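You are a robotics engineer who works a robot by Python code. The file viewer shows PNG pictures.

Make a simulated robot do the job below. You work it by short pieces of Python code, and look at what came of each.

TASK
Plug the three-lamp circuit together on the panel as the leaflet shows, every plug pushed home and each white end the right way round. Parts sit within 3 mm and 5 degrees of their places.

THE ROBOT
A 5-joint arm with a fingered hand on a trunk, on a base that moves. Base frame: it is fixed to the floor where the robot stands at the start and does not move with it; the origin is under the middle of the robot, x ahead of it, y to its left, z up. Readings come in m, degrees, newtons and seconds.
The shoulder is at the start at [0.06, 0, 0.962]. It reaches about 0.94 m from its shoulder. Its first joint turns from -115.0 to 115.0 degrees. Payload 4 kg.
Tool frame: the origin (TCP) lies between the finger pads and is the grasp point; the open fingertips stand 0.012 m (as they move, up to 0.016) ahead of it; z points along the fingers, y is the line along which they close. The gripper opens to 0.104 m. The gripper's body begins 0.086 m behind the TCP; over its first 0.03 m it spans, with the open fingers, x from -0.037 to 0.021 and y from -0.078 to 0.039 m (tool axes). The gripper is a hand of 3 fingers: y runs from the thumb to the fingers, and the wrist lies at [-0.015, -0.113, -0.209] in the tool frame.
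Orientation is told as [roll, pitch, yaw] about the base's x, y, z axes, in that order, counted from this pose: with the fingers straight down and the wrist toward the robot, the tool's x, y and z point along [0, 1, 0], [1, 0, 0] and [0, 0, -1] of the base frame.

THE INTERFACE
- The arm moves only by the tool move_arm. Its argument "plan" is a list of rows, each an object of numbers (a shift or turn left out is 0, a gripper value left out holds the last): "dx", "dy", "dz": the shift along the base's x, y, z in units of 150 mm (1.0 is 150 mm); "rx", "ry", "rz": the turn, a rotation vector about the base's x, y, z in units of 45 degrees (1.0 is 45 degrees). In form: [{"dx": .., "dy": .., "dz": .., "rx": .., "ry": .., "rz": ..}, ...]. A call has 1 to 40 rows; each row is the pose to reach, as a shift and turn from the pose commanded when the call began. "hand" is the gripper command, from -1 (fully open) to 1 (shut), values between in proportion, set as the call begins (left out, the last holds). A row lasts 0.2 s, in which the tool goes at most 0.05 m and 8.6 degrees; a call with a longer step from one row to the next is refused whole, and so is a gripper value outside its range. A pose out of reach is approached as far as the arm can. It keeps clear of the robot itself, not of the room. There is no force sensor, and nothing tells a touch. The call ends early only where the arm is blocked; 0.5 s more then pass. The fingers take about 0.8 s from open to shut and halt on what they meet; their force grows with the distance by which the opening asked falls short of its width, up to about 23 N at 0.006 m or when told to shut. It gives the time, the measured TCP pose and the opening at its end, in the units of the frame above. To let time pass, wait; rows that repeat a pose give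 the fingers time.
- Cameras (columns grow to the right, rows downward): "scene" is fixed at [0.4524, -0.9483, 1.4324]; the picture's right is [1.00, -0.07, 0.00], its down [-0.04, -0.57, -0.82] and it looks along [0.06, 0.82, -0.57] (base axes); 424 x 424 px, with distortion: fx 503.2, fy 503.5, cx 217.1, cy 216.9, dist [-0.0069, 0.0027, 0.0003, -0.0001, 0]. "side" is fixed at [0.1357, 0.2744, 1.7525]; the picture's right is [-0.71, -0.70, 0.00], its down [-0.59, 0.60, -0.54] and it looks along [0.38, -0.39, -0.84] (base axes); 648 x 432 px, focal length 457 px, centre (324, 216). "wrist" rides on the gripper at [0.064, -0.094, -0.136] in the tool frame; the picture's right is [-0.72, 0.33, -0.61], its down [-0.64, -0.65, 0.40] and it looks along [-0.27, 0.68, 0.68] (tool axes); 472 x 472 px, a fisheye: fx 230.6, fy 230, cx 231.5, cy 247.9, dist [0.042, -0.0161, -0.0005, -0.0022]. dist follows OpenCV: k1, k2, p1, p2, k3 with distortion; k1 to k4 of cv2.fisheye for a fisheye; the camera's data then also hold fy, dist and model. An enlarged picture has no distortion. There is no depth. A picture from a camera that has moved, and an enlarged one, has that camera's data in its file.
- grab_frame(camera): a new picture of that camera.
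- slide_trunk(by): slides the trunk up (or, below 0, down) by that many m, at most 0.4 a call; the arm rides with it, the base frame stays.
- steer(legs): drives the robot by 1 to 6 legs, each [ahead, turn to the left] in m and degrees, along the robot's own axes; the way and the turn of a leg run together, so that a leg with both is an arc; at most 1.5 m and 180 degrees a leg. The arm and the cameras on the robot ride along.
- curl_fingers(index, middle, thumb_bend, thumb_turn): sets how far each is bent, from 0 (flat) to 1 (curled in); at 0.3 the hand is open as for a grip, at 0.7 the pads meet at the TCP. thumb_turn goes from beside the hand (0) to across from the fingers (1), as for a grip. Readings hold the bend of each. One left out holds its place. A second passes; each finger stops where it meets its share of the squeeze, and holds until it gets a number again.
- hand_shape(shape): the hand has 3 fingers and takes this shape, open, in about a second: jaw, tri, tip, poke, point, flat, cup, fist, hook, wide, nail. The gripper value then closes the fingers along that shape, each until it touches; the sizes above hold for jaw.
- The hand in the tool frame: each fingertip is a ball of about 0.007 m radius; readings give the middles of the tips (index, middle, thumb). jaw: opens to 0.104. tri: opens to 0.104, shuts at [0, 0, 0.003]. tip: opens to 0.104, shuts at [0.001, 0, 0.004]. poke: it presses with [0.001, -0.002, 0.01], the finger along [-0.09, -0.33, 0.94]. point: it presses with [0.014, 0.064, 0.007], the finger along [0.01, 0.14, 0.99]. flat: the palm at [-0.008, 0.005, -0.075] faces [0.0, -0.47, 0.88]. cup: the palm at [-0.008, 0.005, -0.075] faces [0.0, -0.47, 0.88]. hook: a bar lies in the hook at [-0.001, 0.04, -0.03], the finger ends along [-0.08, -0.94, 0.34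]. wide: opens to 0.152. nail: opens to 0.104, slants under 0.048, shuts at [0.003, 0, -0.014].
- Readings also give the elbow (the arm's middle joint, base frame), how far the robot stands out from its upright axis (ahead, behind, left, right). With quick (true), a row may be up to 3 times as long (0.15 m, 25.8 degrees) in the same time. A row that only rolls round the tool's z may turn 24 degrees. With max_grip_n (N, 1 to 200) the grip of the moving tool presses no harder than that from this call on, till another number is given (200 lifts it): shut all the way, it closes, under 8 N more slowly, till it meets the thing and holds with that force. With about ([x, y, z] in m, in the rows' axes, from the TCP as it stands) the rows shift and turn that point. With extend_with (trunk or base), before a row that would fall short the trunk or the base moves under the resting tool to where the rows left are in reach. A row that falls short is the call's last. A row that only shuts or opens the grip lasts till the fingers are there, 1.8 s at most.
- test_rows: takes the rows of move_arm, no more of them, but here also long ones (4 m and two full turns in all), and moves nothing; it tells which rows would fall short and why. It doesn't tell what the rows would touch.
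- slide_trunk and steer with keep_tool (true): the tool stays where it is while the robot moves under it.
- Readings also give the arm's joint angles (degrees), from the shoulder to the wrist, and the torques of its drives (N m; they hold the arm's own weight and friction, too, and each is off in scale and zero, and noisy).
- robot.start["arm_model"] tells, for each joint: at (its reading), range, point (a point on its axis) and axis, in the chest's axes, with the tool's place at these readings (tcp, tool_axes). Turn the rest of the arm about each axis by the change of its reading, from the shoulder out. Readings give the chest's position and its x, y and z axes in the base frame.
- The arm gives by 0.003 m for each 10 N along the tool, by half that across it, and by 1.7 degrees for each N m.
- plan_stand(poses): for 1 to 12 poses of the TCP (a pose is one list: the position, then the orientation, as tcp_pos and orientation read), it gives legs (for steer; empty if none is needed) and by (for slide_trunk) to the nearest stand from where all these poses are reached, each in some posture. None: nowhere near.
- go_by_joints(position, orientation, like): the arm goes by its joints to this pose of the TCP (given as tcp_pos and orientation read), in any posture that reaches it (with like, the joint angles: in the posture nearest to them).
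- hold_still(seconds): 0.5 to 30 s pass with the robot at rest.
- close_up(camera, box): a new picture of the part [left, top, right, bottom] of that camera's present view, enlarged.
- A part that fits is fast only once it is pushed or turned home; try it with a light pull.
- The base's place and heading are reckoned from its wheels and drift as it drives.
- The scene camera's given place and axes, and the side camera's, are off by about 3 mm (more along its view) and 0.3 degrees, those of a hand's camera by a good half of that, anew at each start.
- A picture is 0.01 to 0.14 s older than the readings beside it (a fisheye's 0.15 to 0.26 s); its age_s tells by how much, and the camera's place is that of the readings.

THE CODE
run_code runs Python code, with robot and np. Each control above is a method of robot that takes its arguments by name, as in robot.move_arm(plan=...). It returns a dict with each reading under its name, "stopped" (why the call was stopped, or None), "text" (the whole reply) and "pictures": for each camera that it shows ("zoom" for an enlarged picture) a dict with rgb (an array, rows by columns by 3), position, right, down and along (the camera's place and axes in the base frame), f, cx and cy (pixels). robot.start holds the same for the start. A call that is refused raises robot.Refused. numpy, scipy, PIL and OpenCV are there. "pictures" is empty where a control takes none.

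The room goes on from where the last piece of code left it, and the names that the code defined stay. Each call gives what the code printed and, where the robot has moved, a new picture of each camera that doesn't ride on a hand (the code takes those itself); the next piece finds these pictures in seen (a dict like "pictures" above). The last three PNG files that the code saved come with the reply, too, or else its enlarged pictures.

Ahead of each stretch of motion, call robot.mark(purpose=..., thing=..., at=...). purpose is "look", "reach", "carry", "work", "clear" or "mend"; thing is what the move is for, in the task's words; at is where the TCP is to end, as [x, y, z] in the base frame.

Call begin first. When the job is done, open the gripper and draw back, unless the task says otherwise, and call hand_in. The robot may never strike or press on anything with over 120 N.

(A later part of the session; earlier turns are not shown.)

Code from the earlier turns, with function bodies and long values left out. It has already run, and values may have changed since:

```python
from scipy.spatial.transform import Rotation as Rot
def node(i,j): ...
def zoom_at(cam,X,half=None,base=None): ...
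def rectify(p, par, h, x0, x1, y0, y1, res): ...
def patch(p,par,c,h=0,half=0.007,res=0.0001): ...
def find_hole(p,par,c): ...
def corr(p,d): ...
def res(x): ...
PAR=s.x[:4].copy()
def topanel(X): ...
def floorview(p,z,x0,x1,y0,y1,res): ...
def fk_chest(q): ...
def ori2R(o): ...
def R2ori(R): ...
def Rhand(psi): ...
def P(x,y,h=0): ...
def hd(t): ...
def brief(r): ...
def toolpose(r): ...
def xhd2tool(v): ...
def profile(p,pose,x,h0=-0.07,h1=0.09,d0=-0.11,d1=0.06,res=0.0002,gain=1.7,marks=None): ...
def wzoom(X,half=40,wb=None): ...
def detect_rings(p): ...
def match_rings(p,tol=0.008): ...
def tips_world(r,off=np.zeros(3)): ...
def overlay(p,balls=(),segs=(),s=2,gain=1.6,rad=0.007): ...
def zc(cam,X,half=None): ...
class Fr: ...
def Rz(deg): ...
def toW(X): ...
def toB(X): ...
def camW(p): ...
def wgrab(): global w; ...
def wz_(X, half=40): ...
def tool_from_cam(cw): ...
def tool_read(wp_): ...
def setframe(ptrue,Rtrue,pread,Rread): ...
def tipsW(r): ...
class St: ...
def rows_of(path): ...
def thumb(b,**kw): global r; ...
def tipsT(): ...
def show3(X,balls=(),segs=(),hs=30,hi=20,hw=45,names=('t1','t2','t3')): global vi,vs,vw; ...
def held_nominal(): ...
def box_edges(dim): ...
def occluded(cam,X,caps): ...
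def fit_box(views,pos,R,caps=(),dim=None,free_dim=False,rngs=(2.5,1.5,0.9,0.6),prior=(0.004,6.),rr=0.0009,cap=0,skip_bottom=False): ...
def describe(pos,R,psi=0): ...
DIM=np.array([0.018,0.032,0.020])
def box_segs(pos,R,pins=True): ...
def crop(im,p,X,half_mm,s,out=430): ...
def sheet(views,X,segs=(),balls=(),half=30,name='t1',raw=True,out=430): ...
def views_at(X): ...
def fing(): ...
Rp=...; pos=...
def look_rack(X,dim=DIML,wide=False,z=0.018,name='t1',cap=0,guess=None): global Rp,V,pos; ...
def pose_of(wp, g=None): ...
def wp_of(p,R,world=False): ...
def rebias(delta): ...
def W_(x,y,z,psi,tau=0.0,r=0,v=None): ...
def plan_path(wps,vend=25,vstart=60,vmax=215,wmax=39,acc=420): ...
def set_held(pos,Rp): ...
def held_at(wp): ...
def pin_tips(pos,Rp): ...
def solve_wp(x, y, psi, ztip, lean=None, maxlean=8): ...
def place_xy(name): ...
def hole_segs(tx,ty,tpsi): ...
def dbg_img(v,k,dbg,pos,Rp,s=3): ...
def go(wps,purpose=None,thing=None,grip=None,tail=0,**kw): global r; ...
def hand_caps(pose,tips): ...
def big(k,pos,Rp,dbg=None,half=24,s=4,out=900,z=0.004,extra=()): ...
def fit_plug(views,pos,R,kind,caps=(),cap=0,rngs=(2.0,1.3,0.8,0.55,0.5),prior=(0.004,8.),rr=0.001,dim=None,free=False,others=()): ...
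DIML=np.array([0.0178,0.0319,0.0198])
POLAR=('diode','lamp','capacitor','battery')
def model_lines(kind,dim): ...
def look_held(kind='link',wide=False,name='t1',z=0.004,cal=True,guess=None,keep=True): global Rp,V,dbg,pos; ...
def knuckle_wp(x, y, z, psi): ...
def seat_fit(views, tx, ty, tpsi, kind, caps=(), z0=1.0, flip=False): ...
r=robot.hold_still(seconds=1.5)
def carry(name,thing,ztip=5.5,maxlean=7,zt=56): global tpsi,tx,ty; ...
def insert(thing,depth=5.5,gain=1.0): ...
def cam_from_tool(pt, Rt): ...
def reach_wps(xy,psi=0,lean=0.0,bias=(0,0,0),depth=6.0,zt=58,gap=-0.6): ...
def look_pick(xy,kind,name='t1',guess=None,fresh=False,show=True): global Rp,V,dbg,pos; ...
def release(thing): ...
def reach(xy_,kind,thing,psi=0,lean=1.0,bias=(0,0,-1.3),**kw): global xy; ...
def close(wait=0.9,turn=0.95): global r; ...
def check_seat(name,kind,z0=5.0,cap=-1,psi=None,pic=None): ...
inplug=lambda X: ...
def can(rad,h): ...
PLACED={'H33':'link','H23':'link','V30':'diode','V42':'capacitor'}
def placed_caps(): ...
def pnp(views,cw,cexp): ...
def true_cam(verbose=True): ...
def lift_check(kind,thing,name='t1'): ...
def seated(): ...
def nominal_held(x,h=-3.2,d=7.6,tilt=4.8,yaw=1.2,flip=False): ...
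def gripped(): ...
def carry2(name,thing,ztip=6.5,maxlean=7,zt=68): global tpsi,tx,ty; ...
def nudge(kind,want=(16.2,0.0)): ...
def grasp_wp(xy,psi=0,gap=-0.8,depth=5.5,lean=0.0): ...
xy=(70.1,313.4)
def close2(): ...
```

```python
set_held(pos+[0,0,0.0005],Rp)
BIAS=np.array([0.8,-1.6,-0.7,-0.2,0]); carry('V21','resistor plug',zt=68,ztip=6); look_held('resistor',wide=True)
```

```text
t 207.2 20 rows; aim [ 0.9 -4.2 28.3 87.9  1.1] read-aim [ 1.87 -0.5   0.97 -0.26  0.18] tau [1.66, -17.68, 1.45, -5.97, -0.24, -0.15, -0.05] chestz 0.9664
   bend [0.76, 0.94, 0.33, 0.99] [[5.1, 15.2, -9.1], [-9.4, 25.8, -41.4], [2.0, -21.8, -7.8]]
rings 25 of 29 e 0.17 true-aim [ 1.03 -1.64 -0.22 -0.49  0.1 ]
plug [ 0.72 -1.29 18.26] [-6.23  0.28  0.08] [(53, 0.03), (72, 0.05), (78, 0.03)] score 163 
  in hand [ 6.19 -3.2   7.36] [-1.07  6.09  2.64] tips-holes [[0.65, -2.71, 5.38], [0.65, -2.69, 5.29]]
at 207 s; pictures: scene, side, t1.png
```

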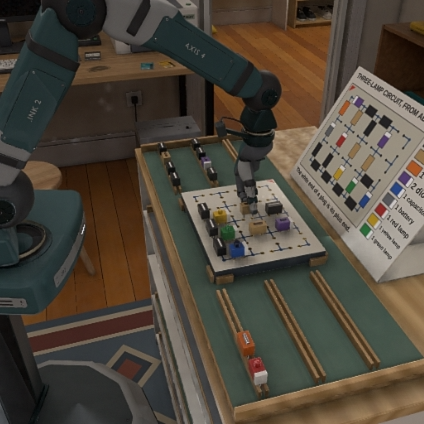

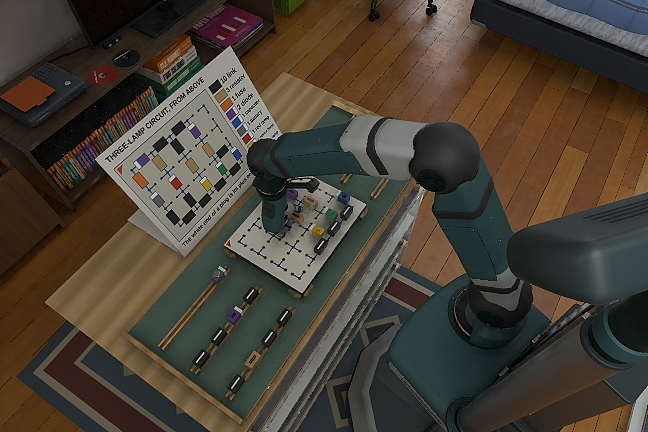

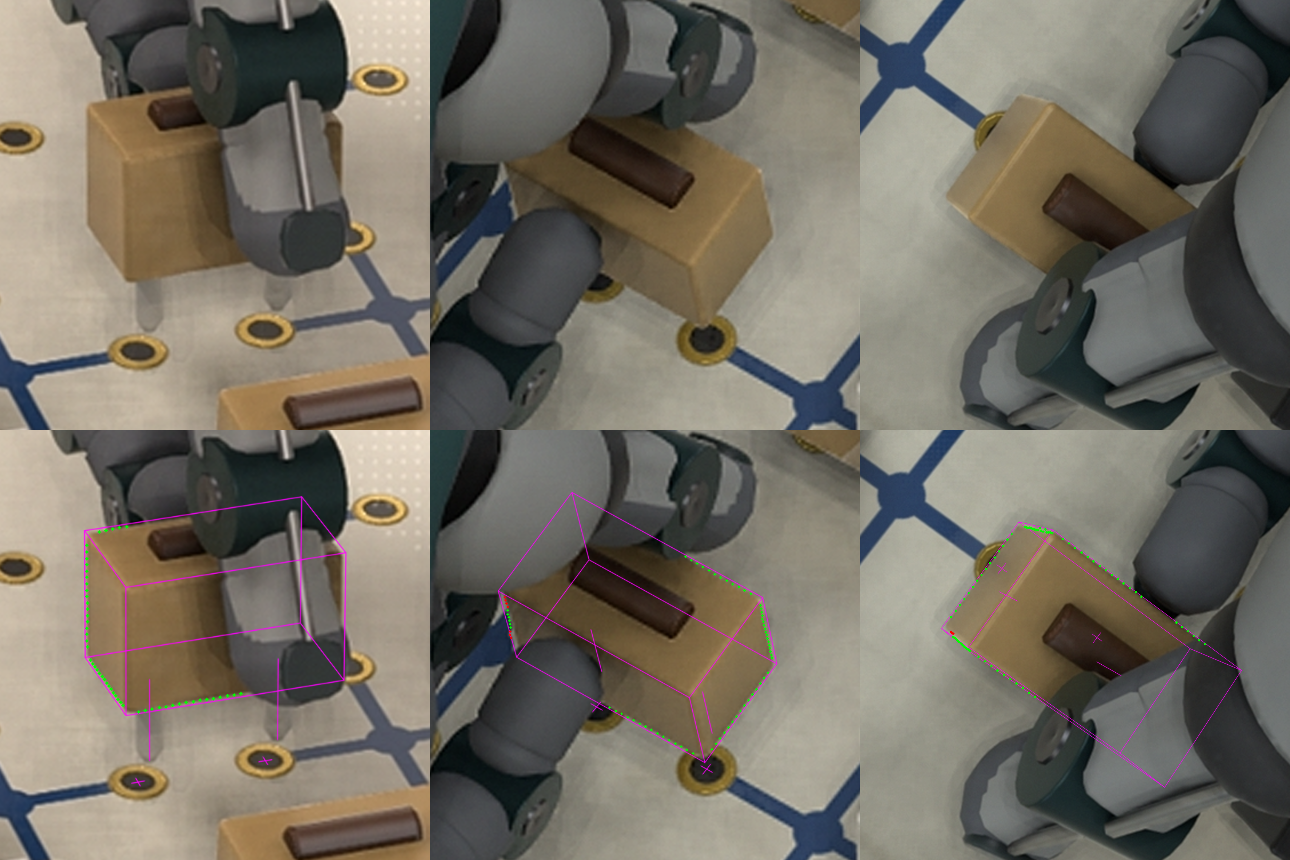

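```python
insert('resistor plug',depth=7.5); look_held('resistor',wide=True,name='t2')
if seated():
    PLACED['V21']='resistor'; release('resistor plug')
    reach((-20,367),'link','link plug',lean=0.0,bias=(2.0,-1.5,-1.3),depth=6.0,gap=-1.0)
```

```text
t 208.9 8 rows; aim [ 0.1 -3.8 14.7 87.8  1.1] read-aim [ 0.66 -1.52  1.29 -0.17  0.02] tau [1.11, -15.77, 1.84, -5.06, -0.17, -0.15, -0.09] chestz 0.9664
   bend [0.77, 0.94, 0.33, 1.0] [[5.4, 14.7, -9.1], [-9.4, 25.8, -41.4], [0.9, -23.2, -9.2]]
rings 24 of 29 e 0.15 true-aim [ 1.04 -2.35 -0.39 -0.47  0.04]
plug [ 0.04 -0.07  7.04] [0.59 1.75 0.07] [(54, 0.04), (70, 0.18), (64, 0.03)] score 130 
  in hand [ 6.25 -1.71  4.76] [ 0.62 -0.68  2.77] tips-holes [[-0.35, 0.05, -5.66], [-0.36, 0.07, -6.24]]
pins in: True
t 209.8 thumb 0.3 index [ 5.4 14.7 -9.1] thumb [  8.5 -34.7 -16.4] w 0.0334 read-aim [ 1.52 -1.29 -0.9  -0.24  0.1 ]
t 214.3 22 rows; aim [-27.5 368.5  -4.    0.    0. ] read-aim [ 1.37 -0.06 -0.52 -0.02  0.33] tau [1.76, -21.99, 1.51, -6.74, -0.21, -0.24, -0.12] chestz 0.9664
   bend [0.77, 0.94, 0.34, 0.96] [[5.4, 14.7, -9.1], [-9.4, 25.8, -41.4], [7.7, -48.8, -35.3]]
true-aim [ 2.91  0.64 -1.31] plug [-19.9  367.15 -12.24] [0.1  0.07 0.14] [(167, 0.07), (84, 0.03), (97, 0.05)] 
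  in hand [ 3.03 -2.99  4.42] [ 0.16 -0.01  0.26] index in plug [17.7  2.3 13.5] thumb [-45.8   5.   39.7]
at 214 s; pictures: scene, side, t2.png, t1.png
```

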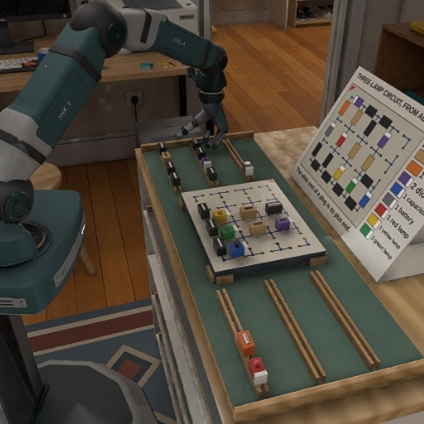

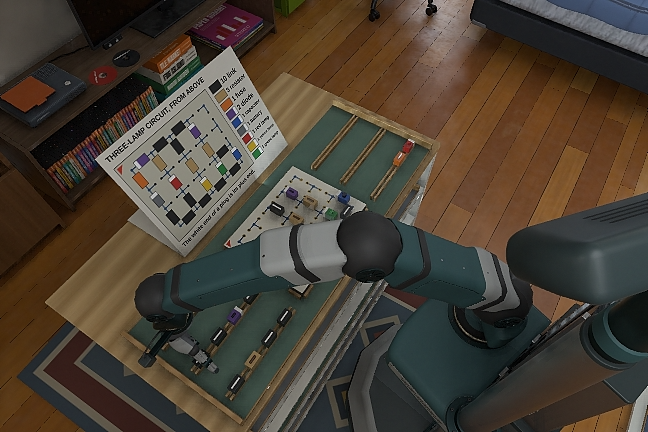

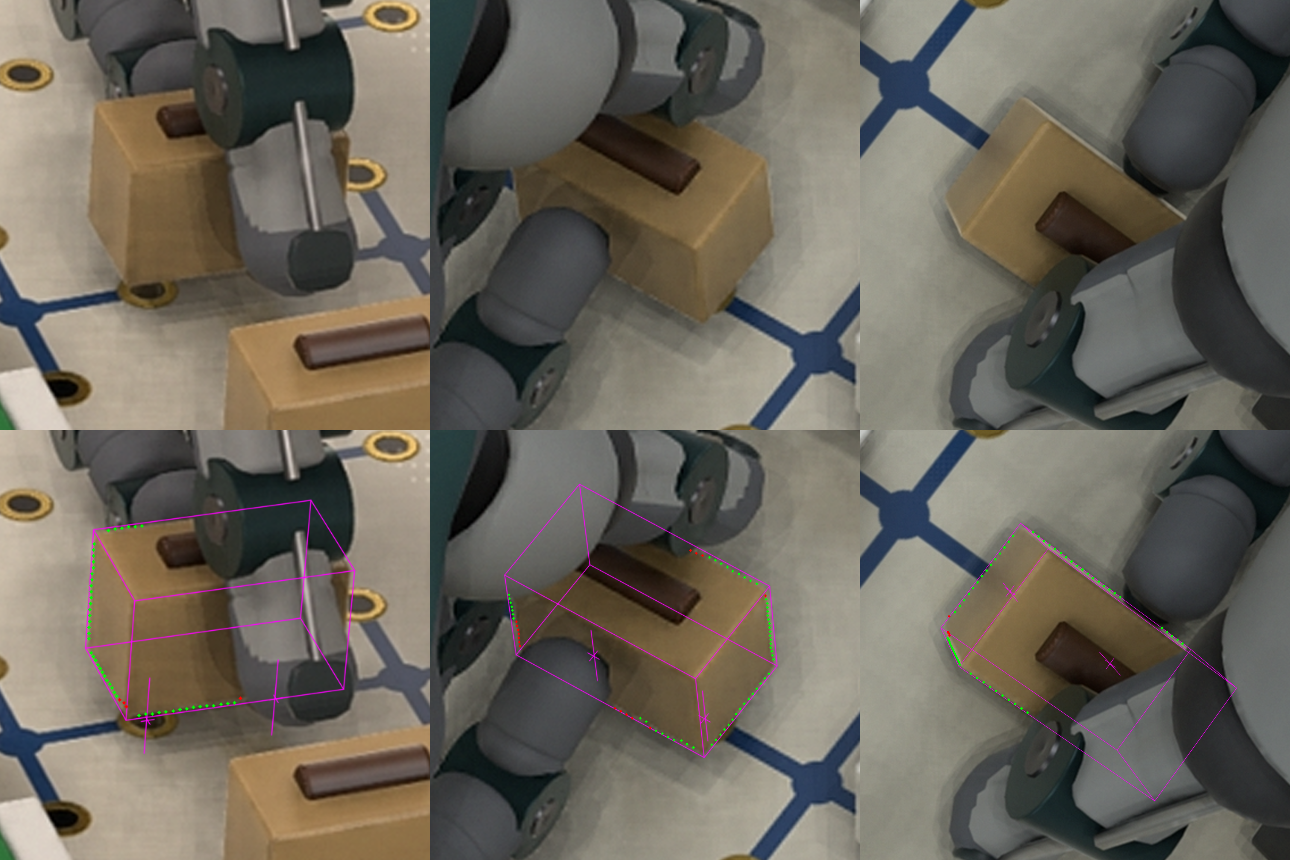

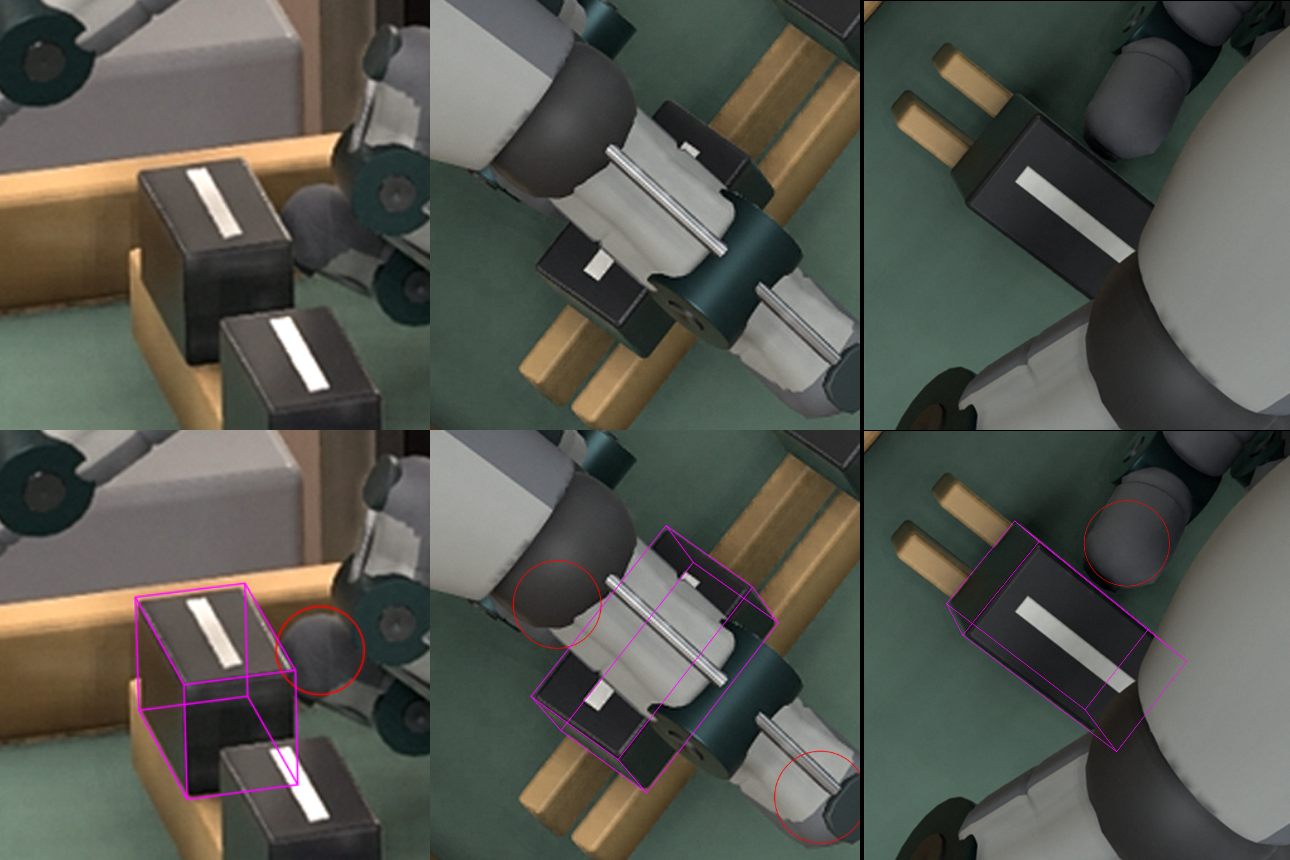

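```python
nudge('link',(15.4,0.2))
```

```text
t 215.1 3 rows; aim [-29.8 366.4  -4.    0.    0. ] read-aim [ 0.57 -1.97 -0.62  0.04  0.46] tau [1.46, -22.14, 1.47, -6.53, -0.2, -0.31, -0.09] chestz 0.9664
true-aim [ 3.51  0.23 -1.24] plug [-21.12 366.98 -11.58] [ 0.19 -5.71  0.35] [(163, 0.06), (81, 0.02), (38, 0.04)] 
  in hand [ 5.4  -2.5   3.83] [ 0.26 -5.79  0.47] index in plug [18.4 -0.1 11.1] thumb [-42.1   2.8  43.6]
at 215 s; pictures: scene, side, t1.png
```

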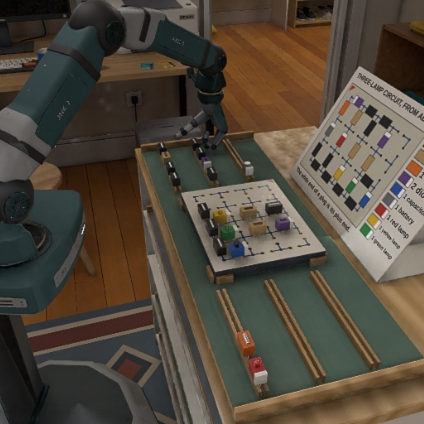

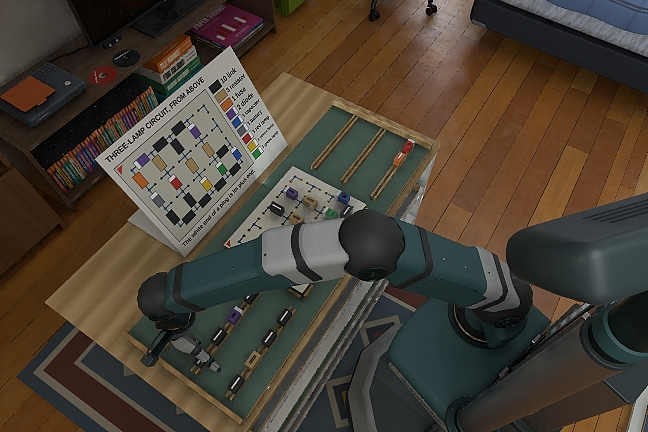

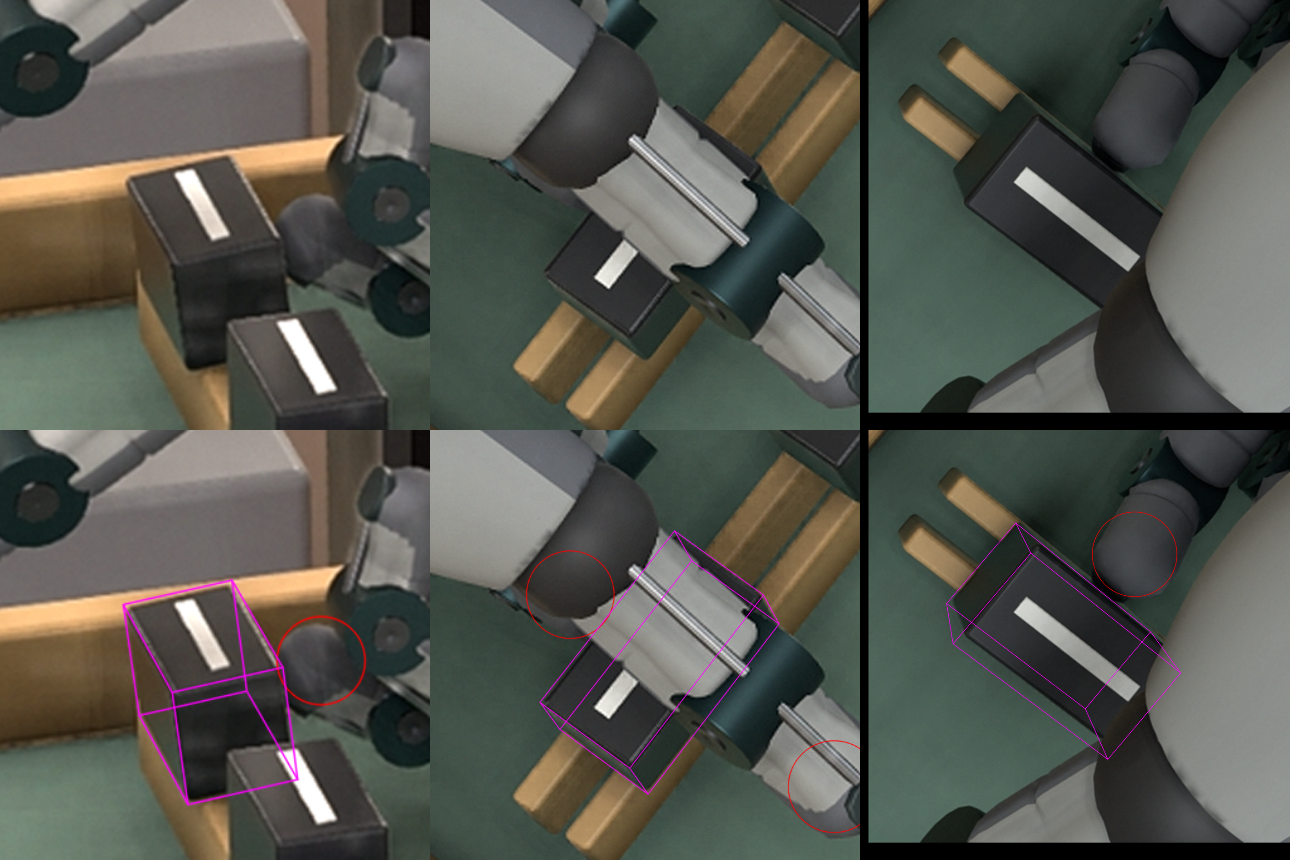

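```python
go([W_(*(St.wp+[1.3,0,0,0,0]),v=15)],vstart=10,vend=10,tail=1)
Vv=views_at(pos+[0,0,0.012]); p_,R_,_,info,_=fit_plug(Vv[:2],pos,Rp,'link',hand_caps(St.true,r['fingertips']),dim=DIML,prior=(0.003,6),rngs=(3,2,1.3,0.8,0.55)); print(describe(p_,R_),info)
pos,Rp=p_,R_
close2(); lift_check('link','link plug')
```

```text
t 215.6 2 rows; aim [-28.5 366.4  -4.    0.    0. ] read-aim [ 1.64  0.49  0.58 -0.02  0.33] tau [1.45, -21.71, 1.59, -6.41, -0.21, -0.23, -0.06] chestz 0.9664
(array([-20.898 , 367.017 , -12.2648]), array([ 0.0507, -0.0337,  0.2204])) [(167, 0.1), (84, 0.03)]
t 216.9 thumb 0.72 index [ 5.4 14.7 -9.1] thumb [  1.1 -30.2 -14.5] w 0.0305 read-aim [ 1.52  0.42  0.48 -0.02  0.33]
t 217.9 [1.63, -21.06, 1.55, -6.0, -0.19, -0.56, -0.1]
   bend [0.76, 0.94, 0.32, 0.99] [[5.4, 14.7, -9.1], [-9.4, 25.8, -41.4], [3.6, -23.3, -9.1]]
index loaded False
t 218.7 4 rows; aim [-28.5 366.4   7.    0.    0. ] read-aim [ 1.69 -0.23 -0.12 -0.02  0.33] tau [1.32, -21.34, 1.4, -6.97, -0.19, -0.23, -0.09] chestz 0.9664
   bend [0.76, 0.94, 0.32, 0.99] [[4.7, 15.2, -9.1], [-9.4, 25.8, -41.4], [3.8, -22.8, -8.8]]
true-aim [ 3.26 -0.05 -1.31] plug [-19.57 367.6   -3.9 ] [-0.43  1.76  1.35] [(111, 0.06), (55, 0.03), (110, 0.04)] 
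  in hand [ 6.3  -2.    7.08] [-0.37  1.68  1.47] index in plug [16.7 -2.1 16.6] thumb [-21.3  -2.1  15.2]
at 219 s; pictures: scene, side, t1.png
```

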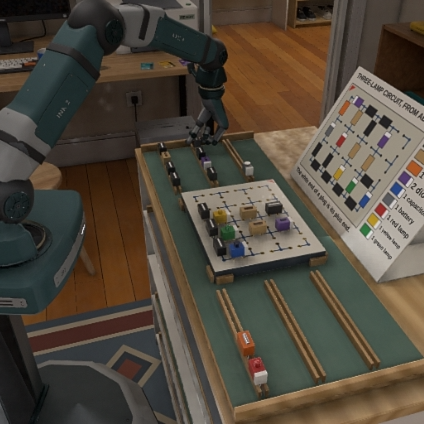

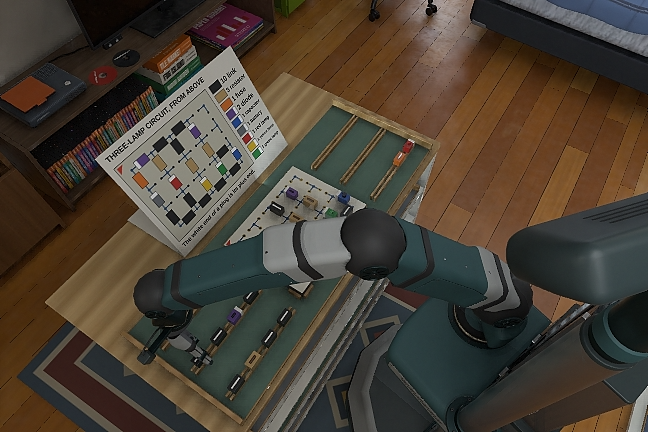

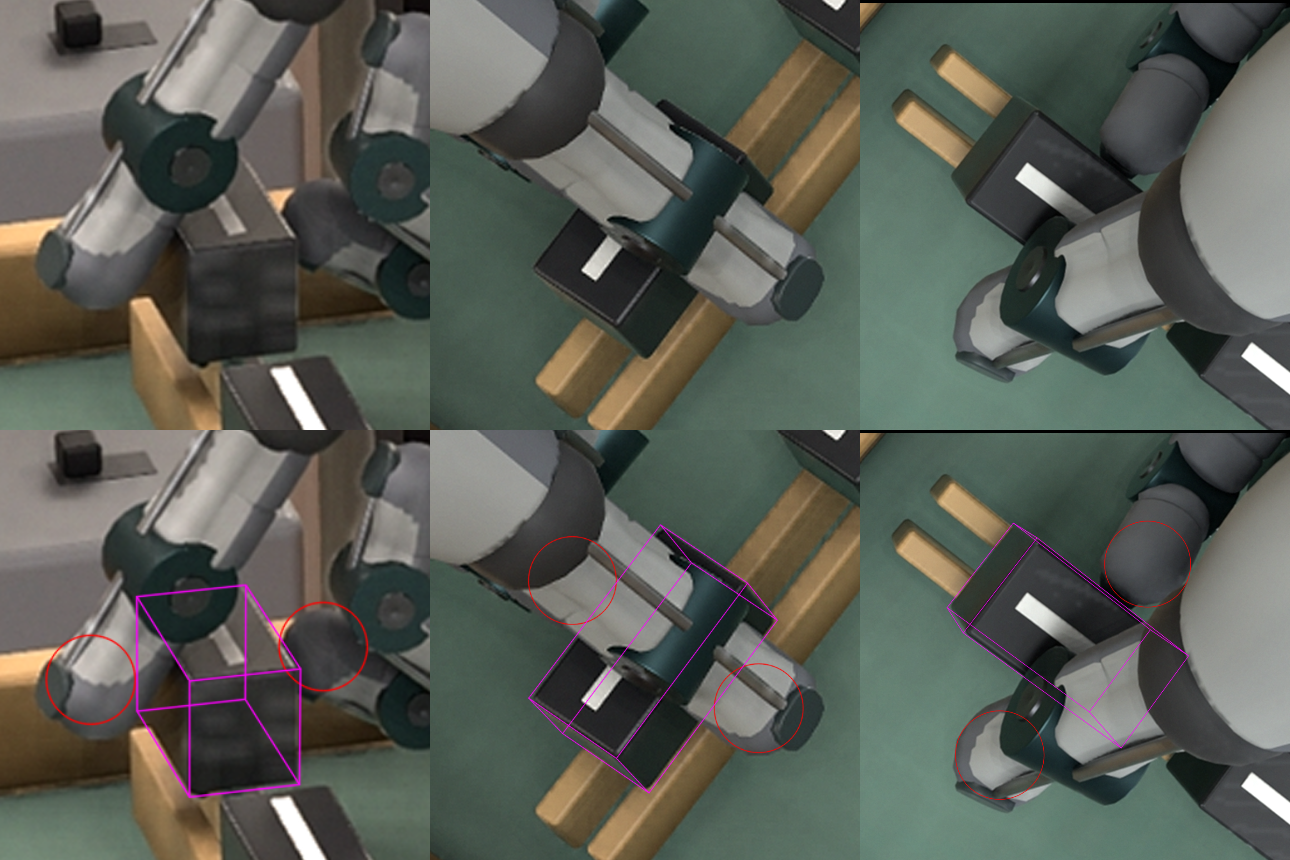

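```python
def settle_held(target=5.0,sgn=1):
    Rh=Rz(-PAR[3])@Rhand(0)@St.true[1].T@Rp
    if sgn<0: Rh=Rh@Rz(180)
    t=np.degrees(Rot.from_matrix(Rh).as_rotvec())[1]; dt=max(0,target-t)
    R1=Rp@Rot.from_euler('y',sgn*dt,degrees=True).as_matrix(); p1=pos+Rp@[0,0,0.018]-R1@[0,0,0.018]-[0,0,0.0004]
    set_held(p1,R1)
settle_held()
BIAS=np.array([1.3,-1.8,-1.2,-0.3,0.1]); carry('H03','link plug',zt=68,ztip=6); look_held('link',wide=True)
```

```text
t 222.0 16 rows; aim [-92.3  85.9  29.7  -1.2  -5.1] read-aim [ 1.57 -0.51  0.13  0.11  0.29] tau [1.43, -13.64, 1.65, -6.15, -0.2, -0.42, -0.09] chestz 0.9664
   bend [0.76, 0.94, 0.33, 0.99] [[4.7, 15.2, -9.1], [-9.4, 25.8, -41.4], [3.4, -21.5, -7.0]]
rings 14 of 15 e 0.21 true-aim [ 1.86  0.04 -1.54 -0.2   0.28]
plug [-83.89  87.39  18.95] [ 0.05 -2.32  0.51] [(95, 0.05), (81, 0.04), (107, 0.05)] score 240 
  in hand [ 6.45 -1.96  7.2 ] [-0.86  2.38  1.9 ] tips-holes [[2.05, 1.91, 5.97], [2.22, 1.91, 5.95]]
at 222 s; pictures: scene, side, t1.png
```

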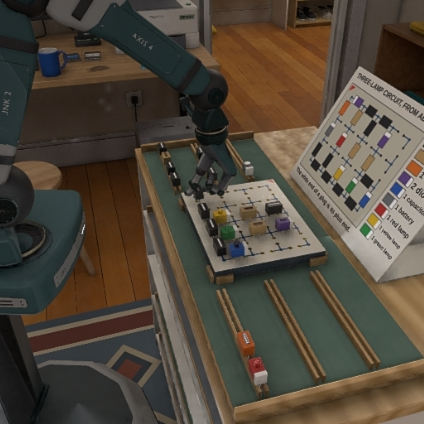

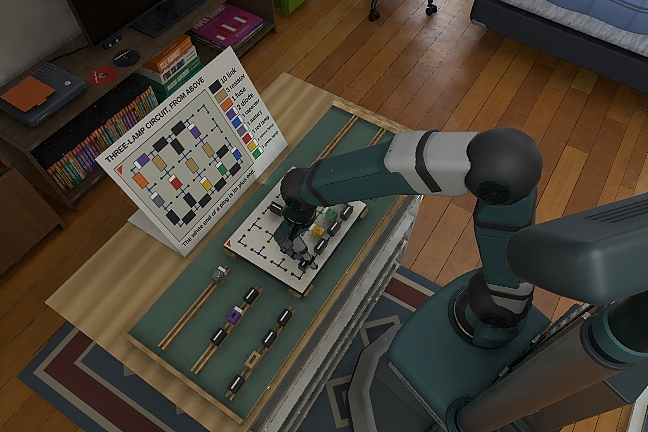

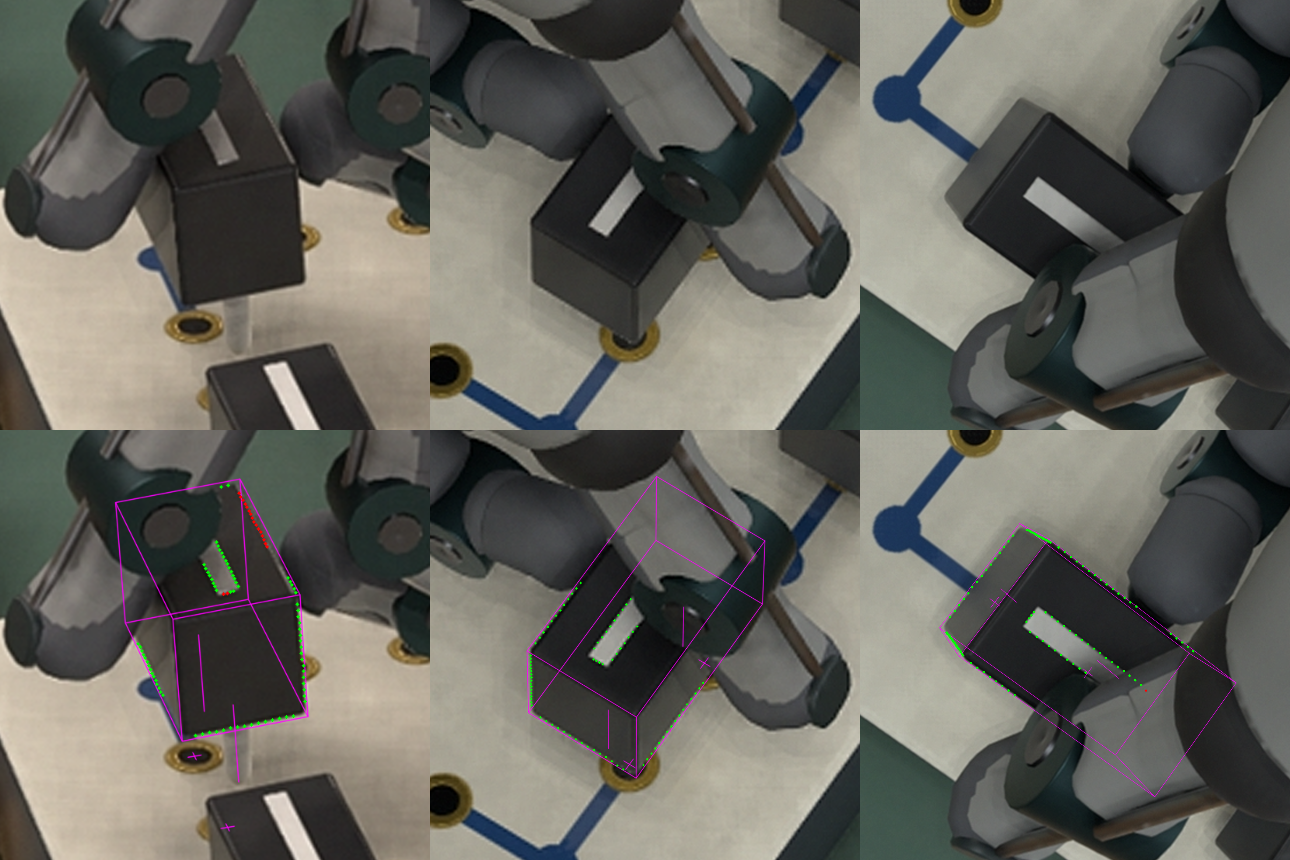

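```python
insert('link plug',depth=7.5); look_held('link',wide=True,name='t2')
if seated():
    PLACED['H03']='link'; release('link plug')
    reach((-110,-367.5),'lamp','red lamp plug',lean=0.5,bias=(0.5,-0.3,-1.3),depth=6.0,gap=-1.0)
```

```text
t 223.8 8 rows; aim [-93.6  84.   15.4  -1.7  -5.1] read-aim [ 1.48 -0.98  1.2   0.22  0.38] tau [1.16, -11.92, 1.63, -5.31, -0.19, -0.61, -0.06] chestz 0.9664
   bend [0.77, 0.94, 0.33, 0.99] [[4.5, 14.5, -9.7], [-9.4, 25.8, -41.4], [3.6, -22.0, -8.3]]
rings 14 of 16 e 0.18 true-aim [ 1.77 -0.05  0.73 -0.2   0.32]
plug [-85.9   85.35   7.35] [-0.39 -1.86  0.02] [(98, 0.06), (79, 0.07), (106, 0.09)] score 215 
  in hand [ 6.39 -2.55  6.75] [-1.24  2.8   1.94] tips-holes [[0.02, -0.24, -5.7], [0.03, -0.24, -5.57]]
pins in: True
t 225.0 thumb 0.3 index [ 4.5 14.5 -9.7] thumb [  7. -32. -17.] w 0.0323 read-aim [ 1.57 -1.    0.7   0.22  0.38]
t 229.3 21 rows; aim [-116.  -367.2   -3.9    0.     0.5] read-aim [-0.47 -3.14 -1.13 -0.02 -0.19] tau [1.33, -20.02, 1.56, -6.04, -0.24, -0.08, -0.07] chestz 0.9664
   bend [0.77, 0.94, 0.33, 0.95] [[4.5, 14.5, -9.7], [-9.4, 25.8, -41.4], [6.3, -48.9, -34.8]]
true-aim [-1.31 -1.81 -1.31] plug [-111.1  -366.89  -11.29] [ 0.89 -4.74  0.08] [(116, 0.06), (116, 0.13), (71, 0.03)] 
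  in hand [ 7.03 -1.4   3.58] [ 0.48 -5.16  0.22] index in plug [17.  -2.5 11.9] thumb [-43.9  -0.2  42.5]
at 229 s; pictures: scene, side, t2.png, t1.png
```

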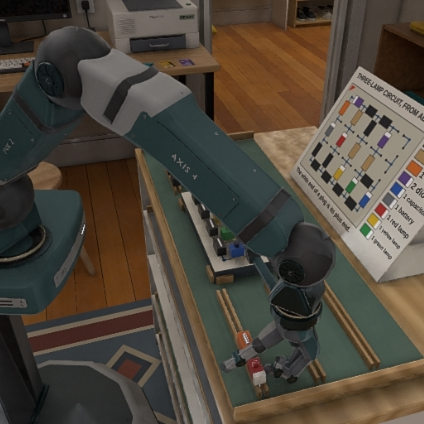

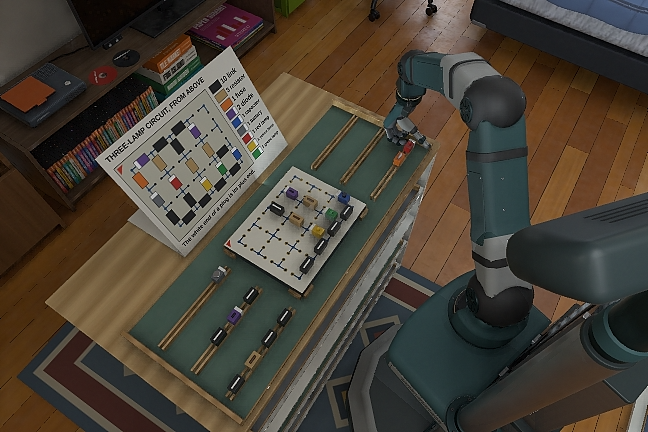

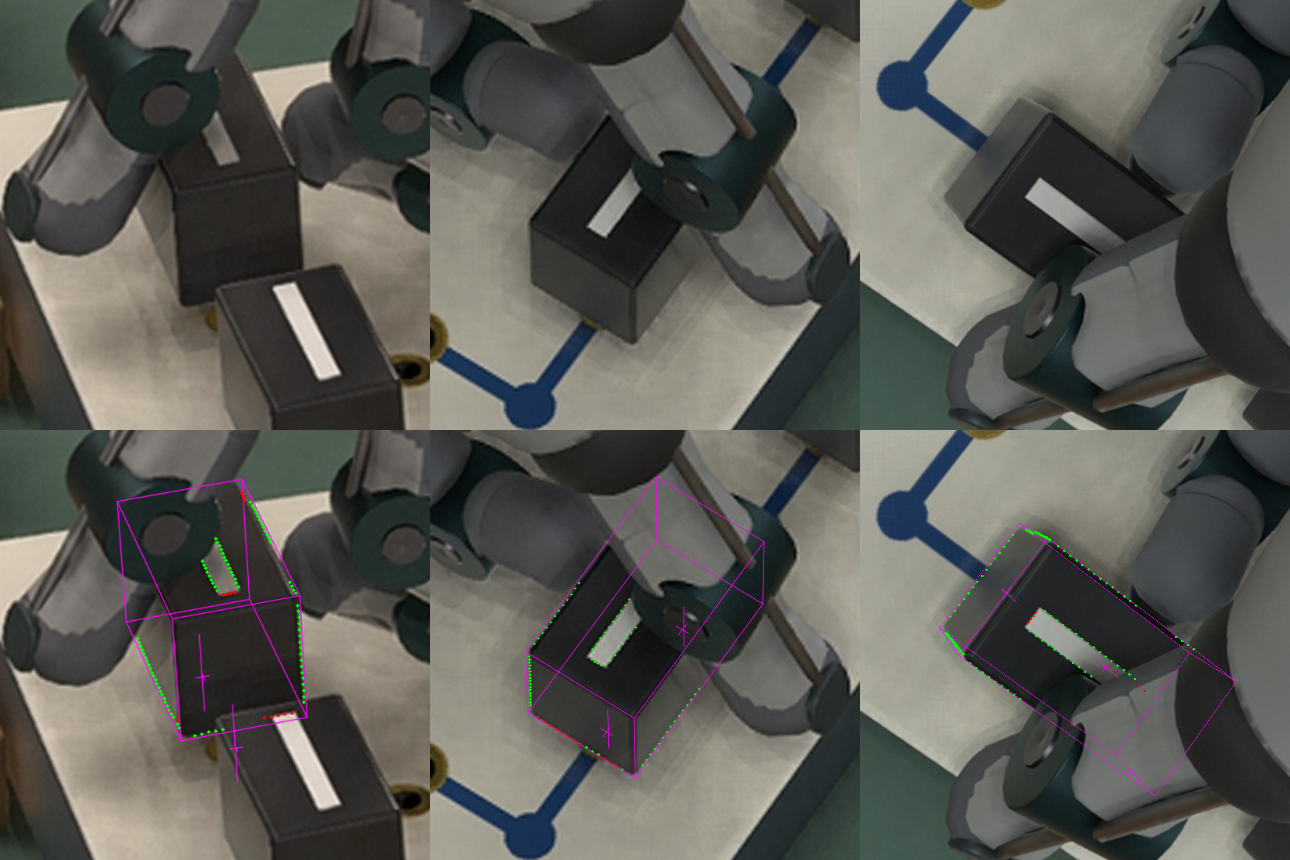

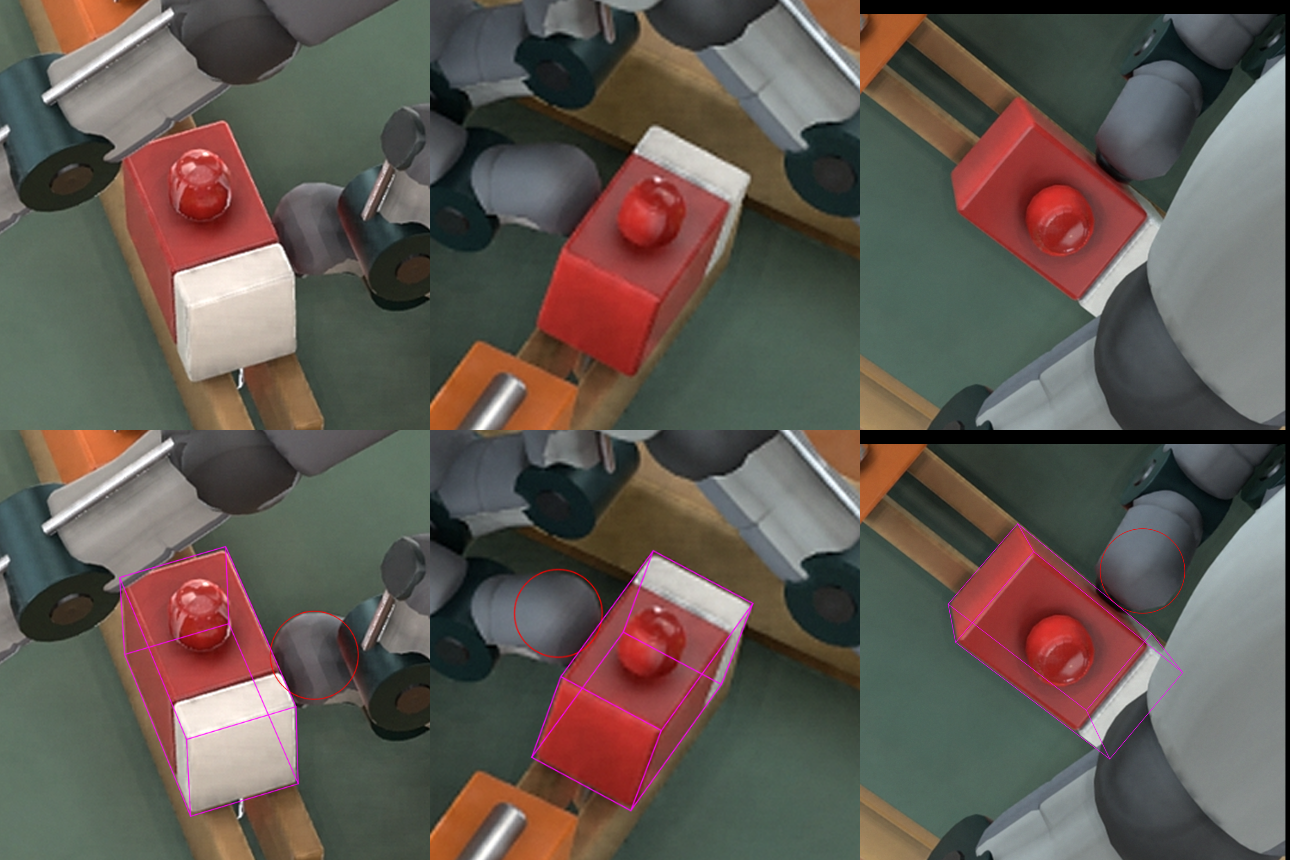

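```python
def ease(dx,dy,kind):
    global pos,Rp
    go([W_(*(St.wp+[dx,dy,0,0,0]),v=15)],vstart=10,vend=10,tail=1)
    Vv=views_at(pos+[0,0,0.012]); pos,Rp,_,info,_=fit_plug(Vv[:2],pos,Rp,kind,hand_caps(St.true,r['fingertips']),cap=St.cap if kind in POLAR else 0,dim=DIML if kind=='link' else DIM,prior=(0.003,6),rngs=(3,2,1.3,0.8,0.55)); print(describe(pos,Rp),info)
ease(1.1,1.2,'lamp'); close2(); lift_check('lamp','red lamp plug')
```

```text
t 230.0 2 rows; aim [-114.9 -366.    -3.9    0.     0.5] read-aim [-0.19 -2.18 -0.03 -0.02 -0.19] tau [1.02, -19.87, 1.6, -5.94, -0.2, -0.08, -0.1] chestz 0.9664
(array([-111.0081, -366.9533,  -11.7681]), array([ 0.2979, -0.0786, -0.0146])) [(109, 0.05), (108, 0.08)]
t 231.3 thumb 0.72 index [ 4.5 14.5 -9.7] thumb [ -0.1 -32.4 -17.4] w 0.0337 read-aim [-0.19 -2.18 -0.13 -0.02 -0.19]
t 232.3 [1.14, -18.84, 1.32, -6.04, -0.23, -0.26, -0.09]
   bend [0.76, 0.94, 0.32, 0.99] [[4.5, 14.5, -9.7], [-9.4, 25.8, -41.4], [3.6, -23.6, -9.4]]
index loaded False
t 233.3 4 rows; aim [-114.9 -366.     7.1    0.     0.5] read-aim [ 0.45 -1.6  -0.73 -0.02 -0.19] tau [1.35, -18.8, 1.69, -6.48, -0.19, -0.12, -0.09] chestz 0.9664
   bend [0.76, 0.94, 0.32, 0.99] [[4.2, 15.4, -8.8], [-9.4, 25.8, -41.4], [3.3, -22.2, -8.6]]
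true-aim [ 0.52 -1.32 -1.3 ] plug [-109.   -366.33   -4.1 ] [0.14 3.18 1.93] [(56, 0.04), (75, 0.07), (75, 0.03)] 
  in hand [ 5.88 -2.2   7.39] [-0.29  2.76  2.04] index in plug [16.7 -2.4 17. ] thumb [-20.8  -1.9  15. ]
at 233 s; pictures: scene, side, t1.png
```

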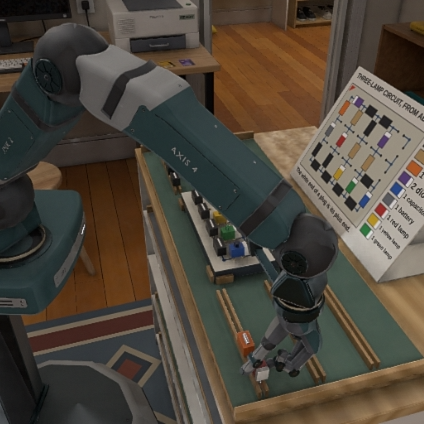

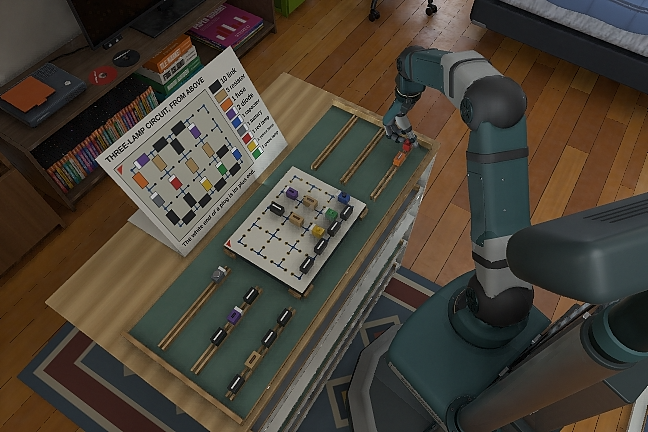

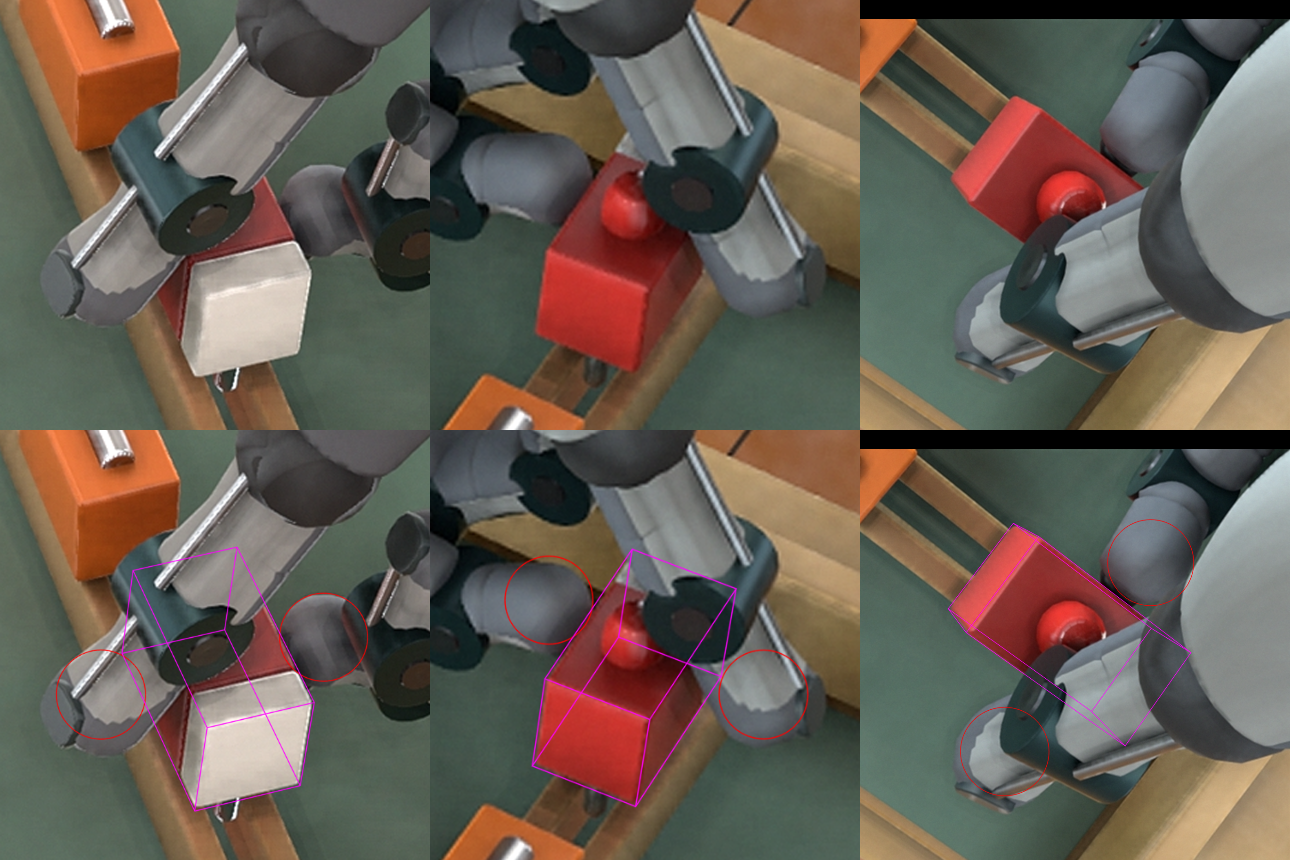

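```python
settle_held(4.0)
BIAS=np.array([1.1,-1.6,-0.8,-0.35,0]); carry('V11','red lamp plug',zt=68,ztip=6); look_held('lamp',wide=True)
```

```text
t 237.4 20 rows; aim [-0.7 54.3 30.  88.3 -0.6] read-aim [ 1.15 -1.79  1.96 -0.12  0.05] tau [1.33, -17.41, 1.88, -5.78, -0.23, -0.2, -0.13] chestz 0.9664
   bend [0.76, 0.94, 0.33, 0.99] [[4.2, 15.4, -8.8], [-9.4, 25.8, -41.4], [2.5, -21.6, -6.9]]
rings 21 of 29 e 0.14 true-aim [ 0.36 -2.86  0.51 -0.29  0.04]
plug [-0.4  56.37 21.04] [-4.83 -2.3   0.89] [(72, 0.02), (64, 0.09), (75, 0.07)] score 170 
  in hand [ 5.3  -2.8   7.01] [-1.82  4.89  2.89] tips-holes [[0.14, -1.88, 7.72], [0.12, -1.55, 8.47]]
at 237 s; pictures: scene, side, t1.png
```

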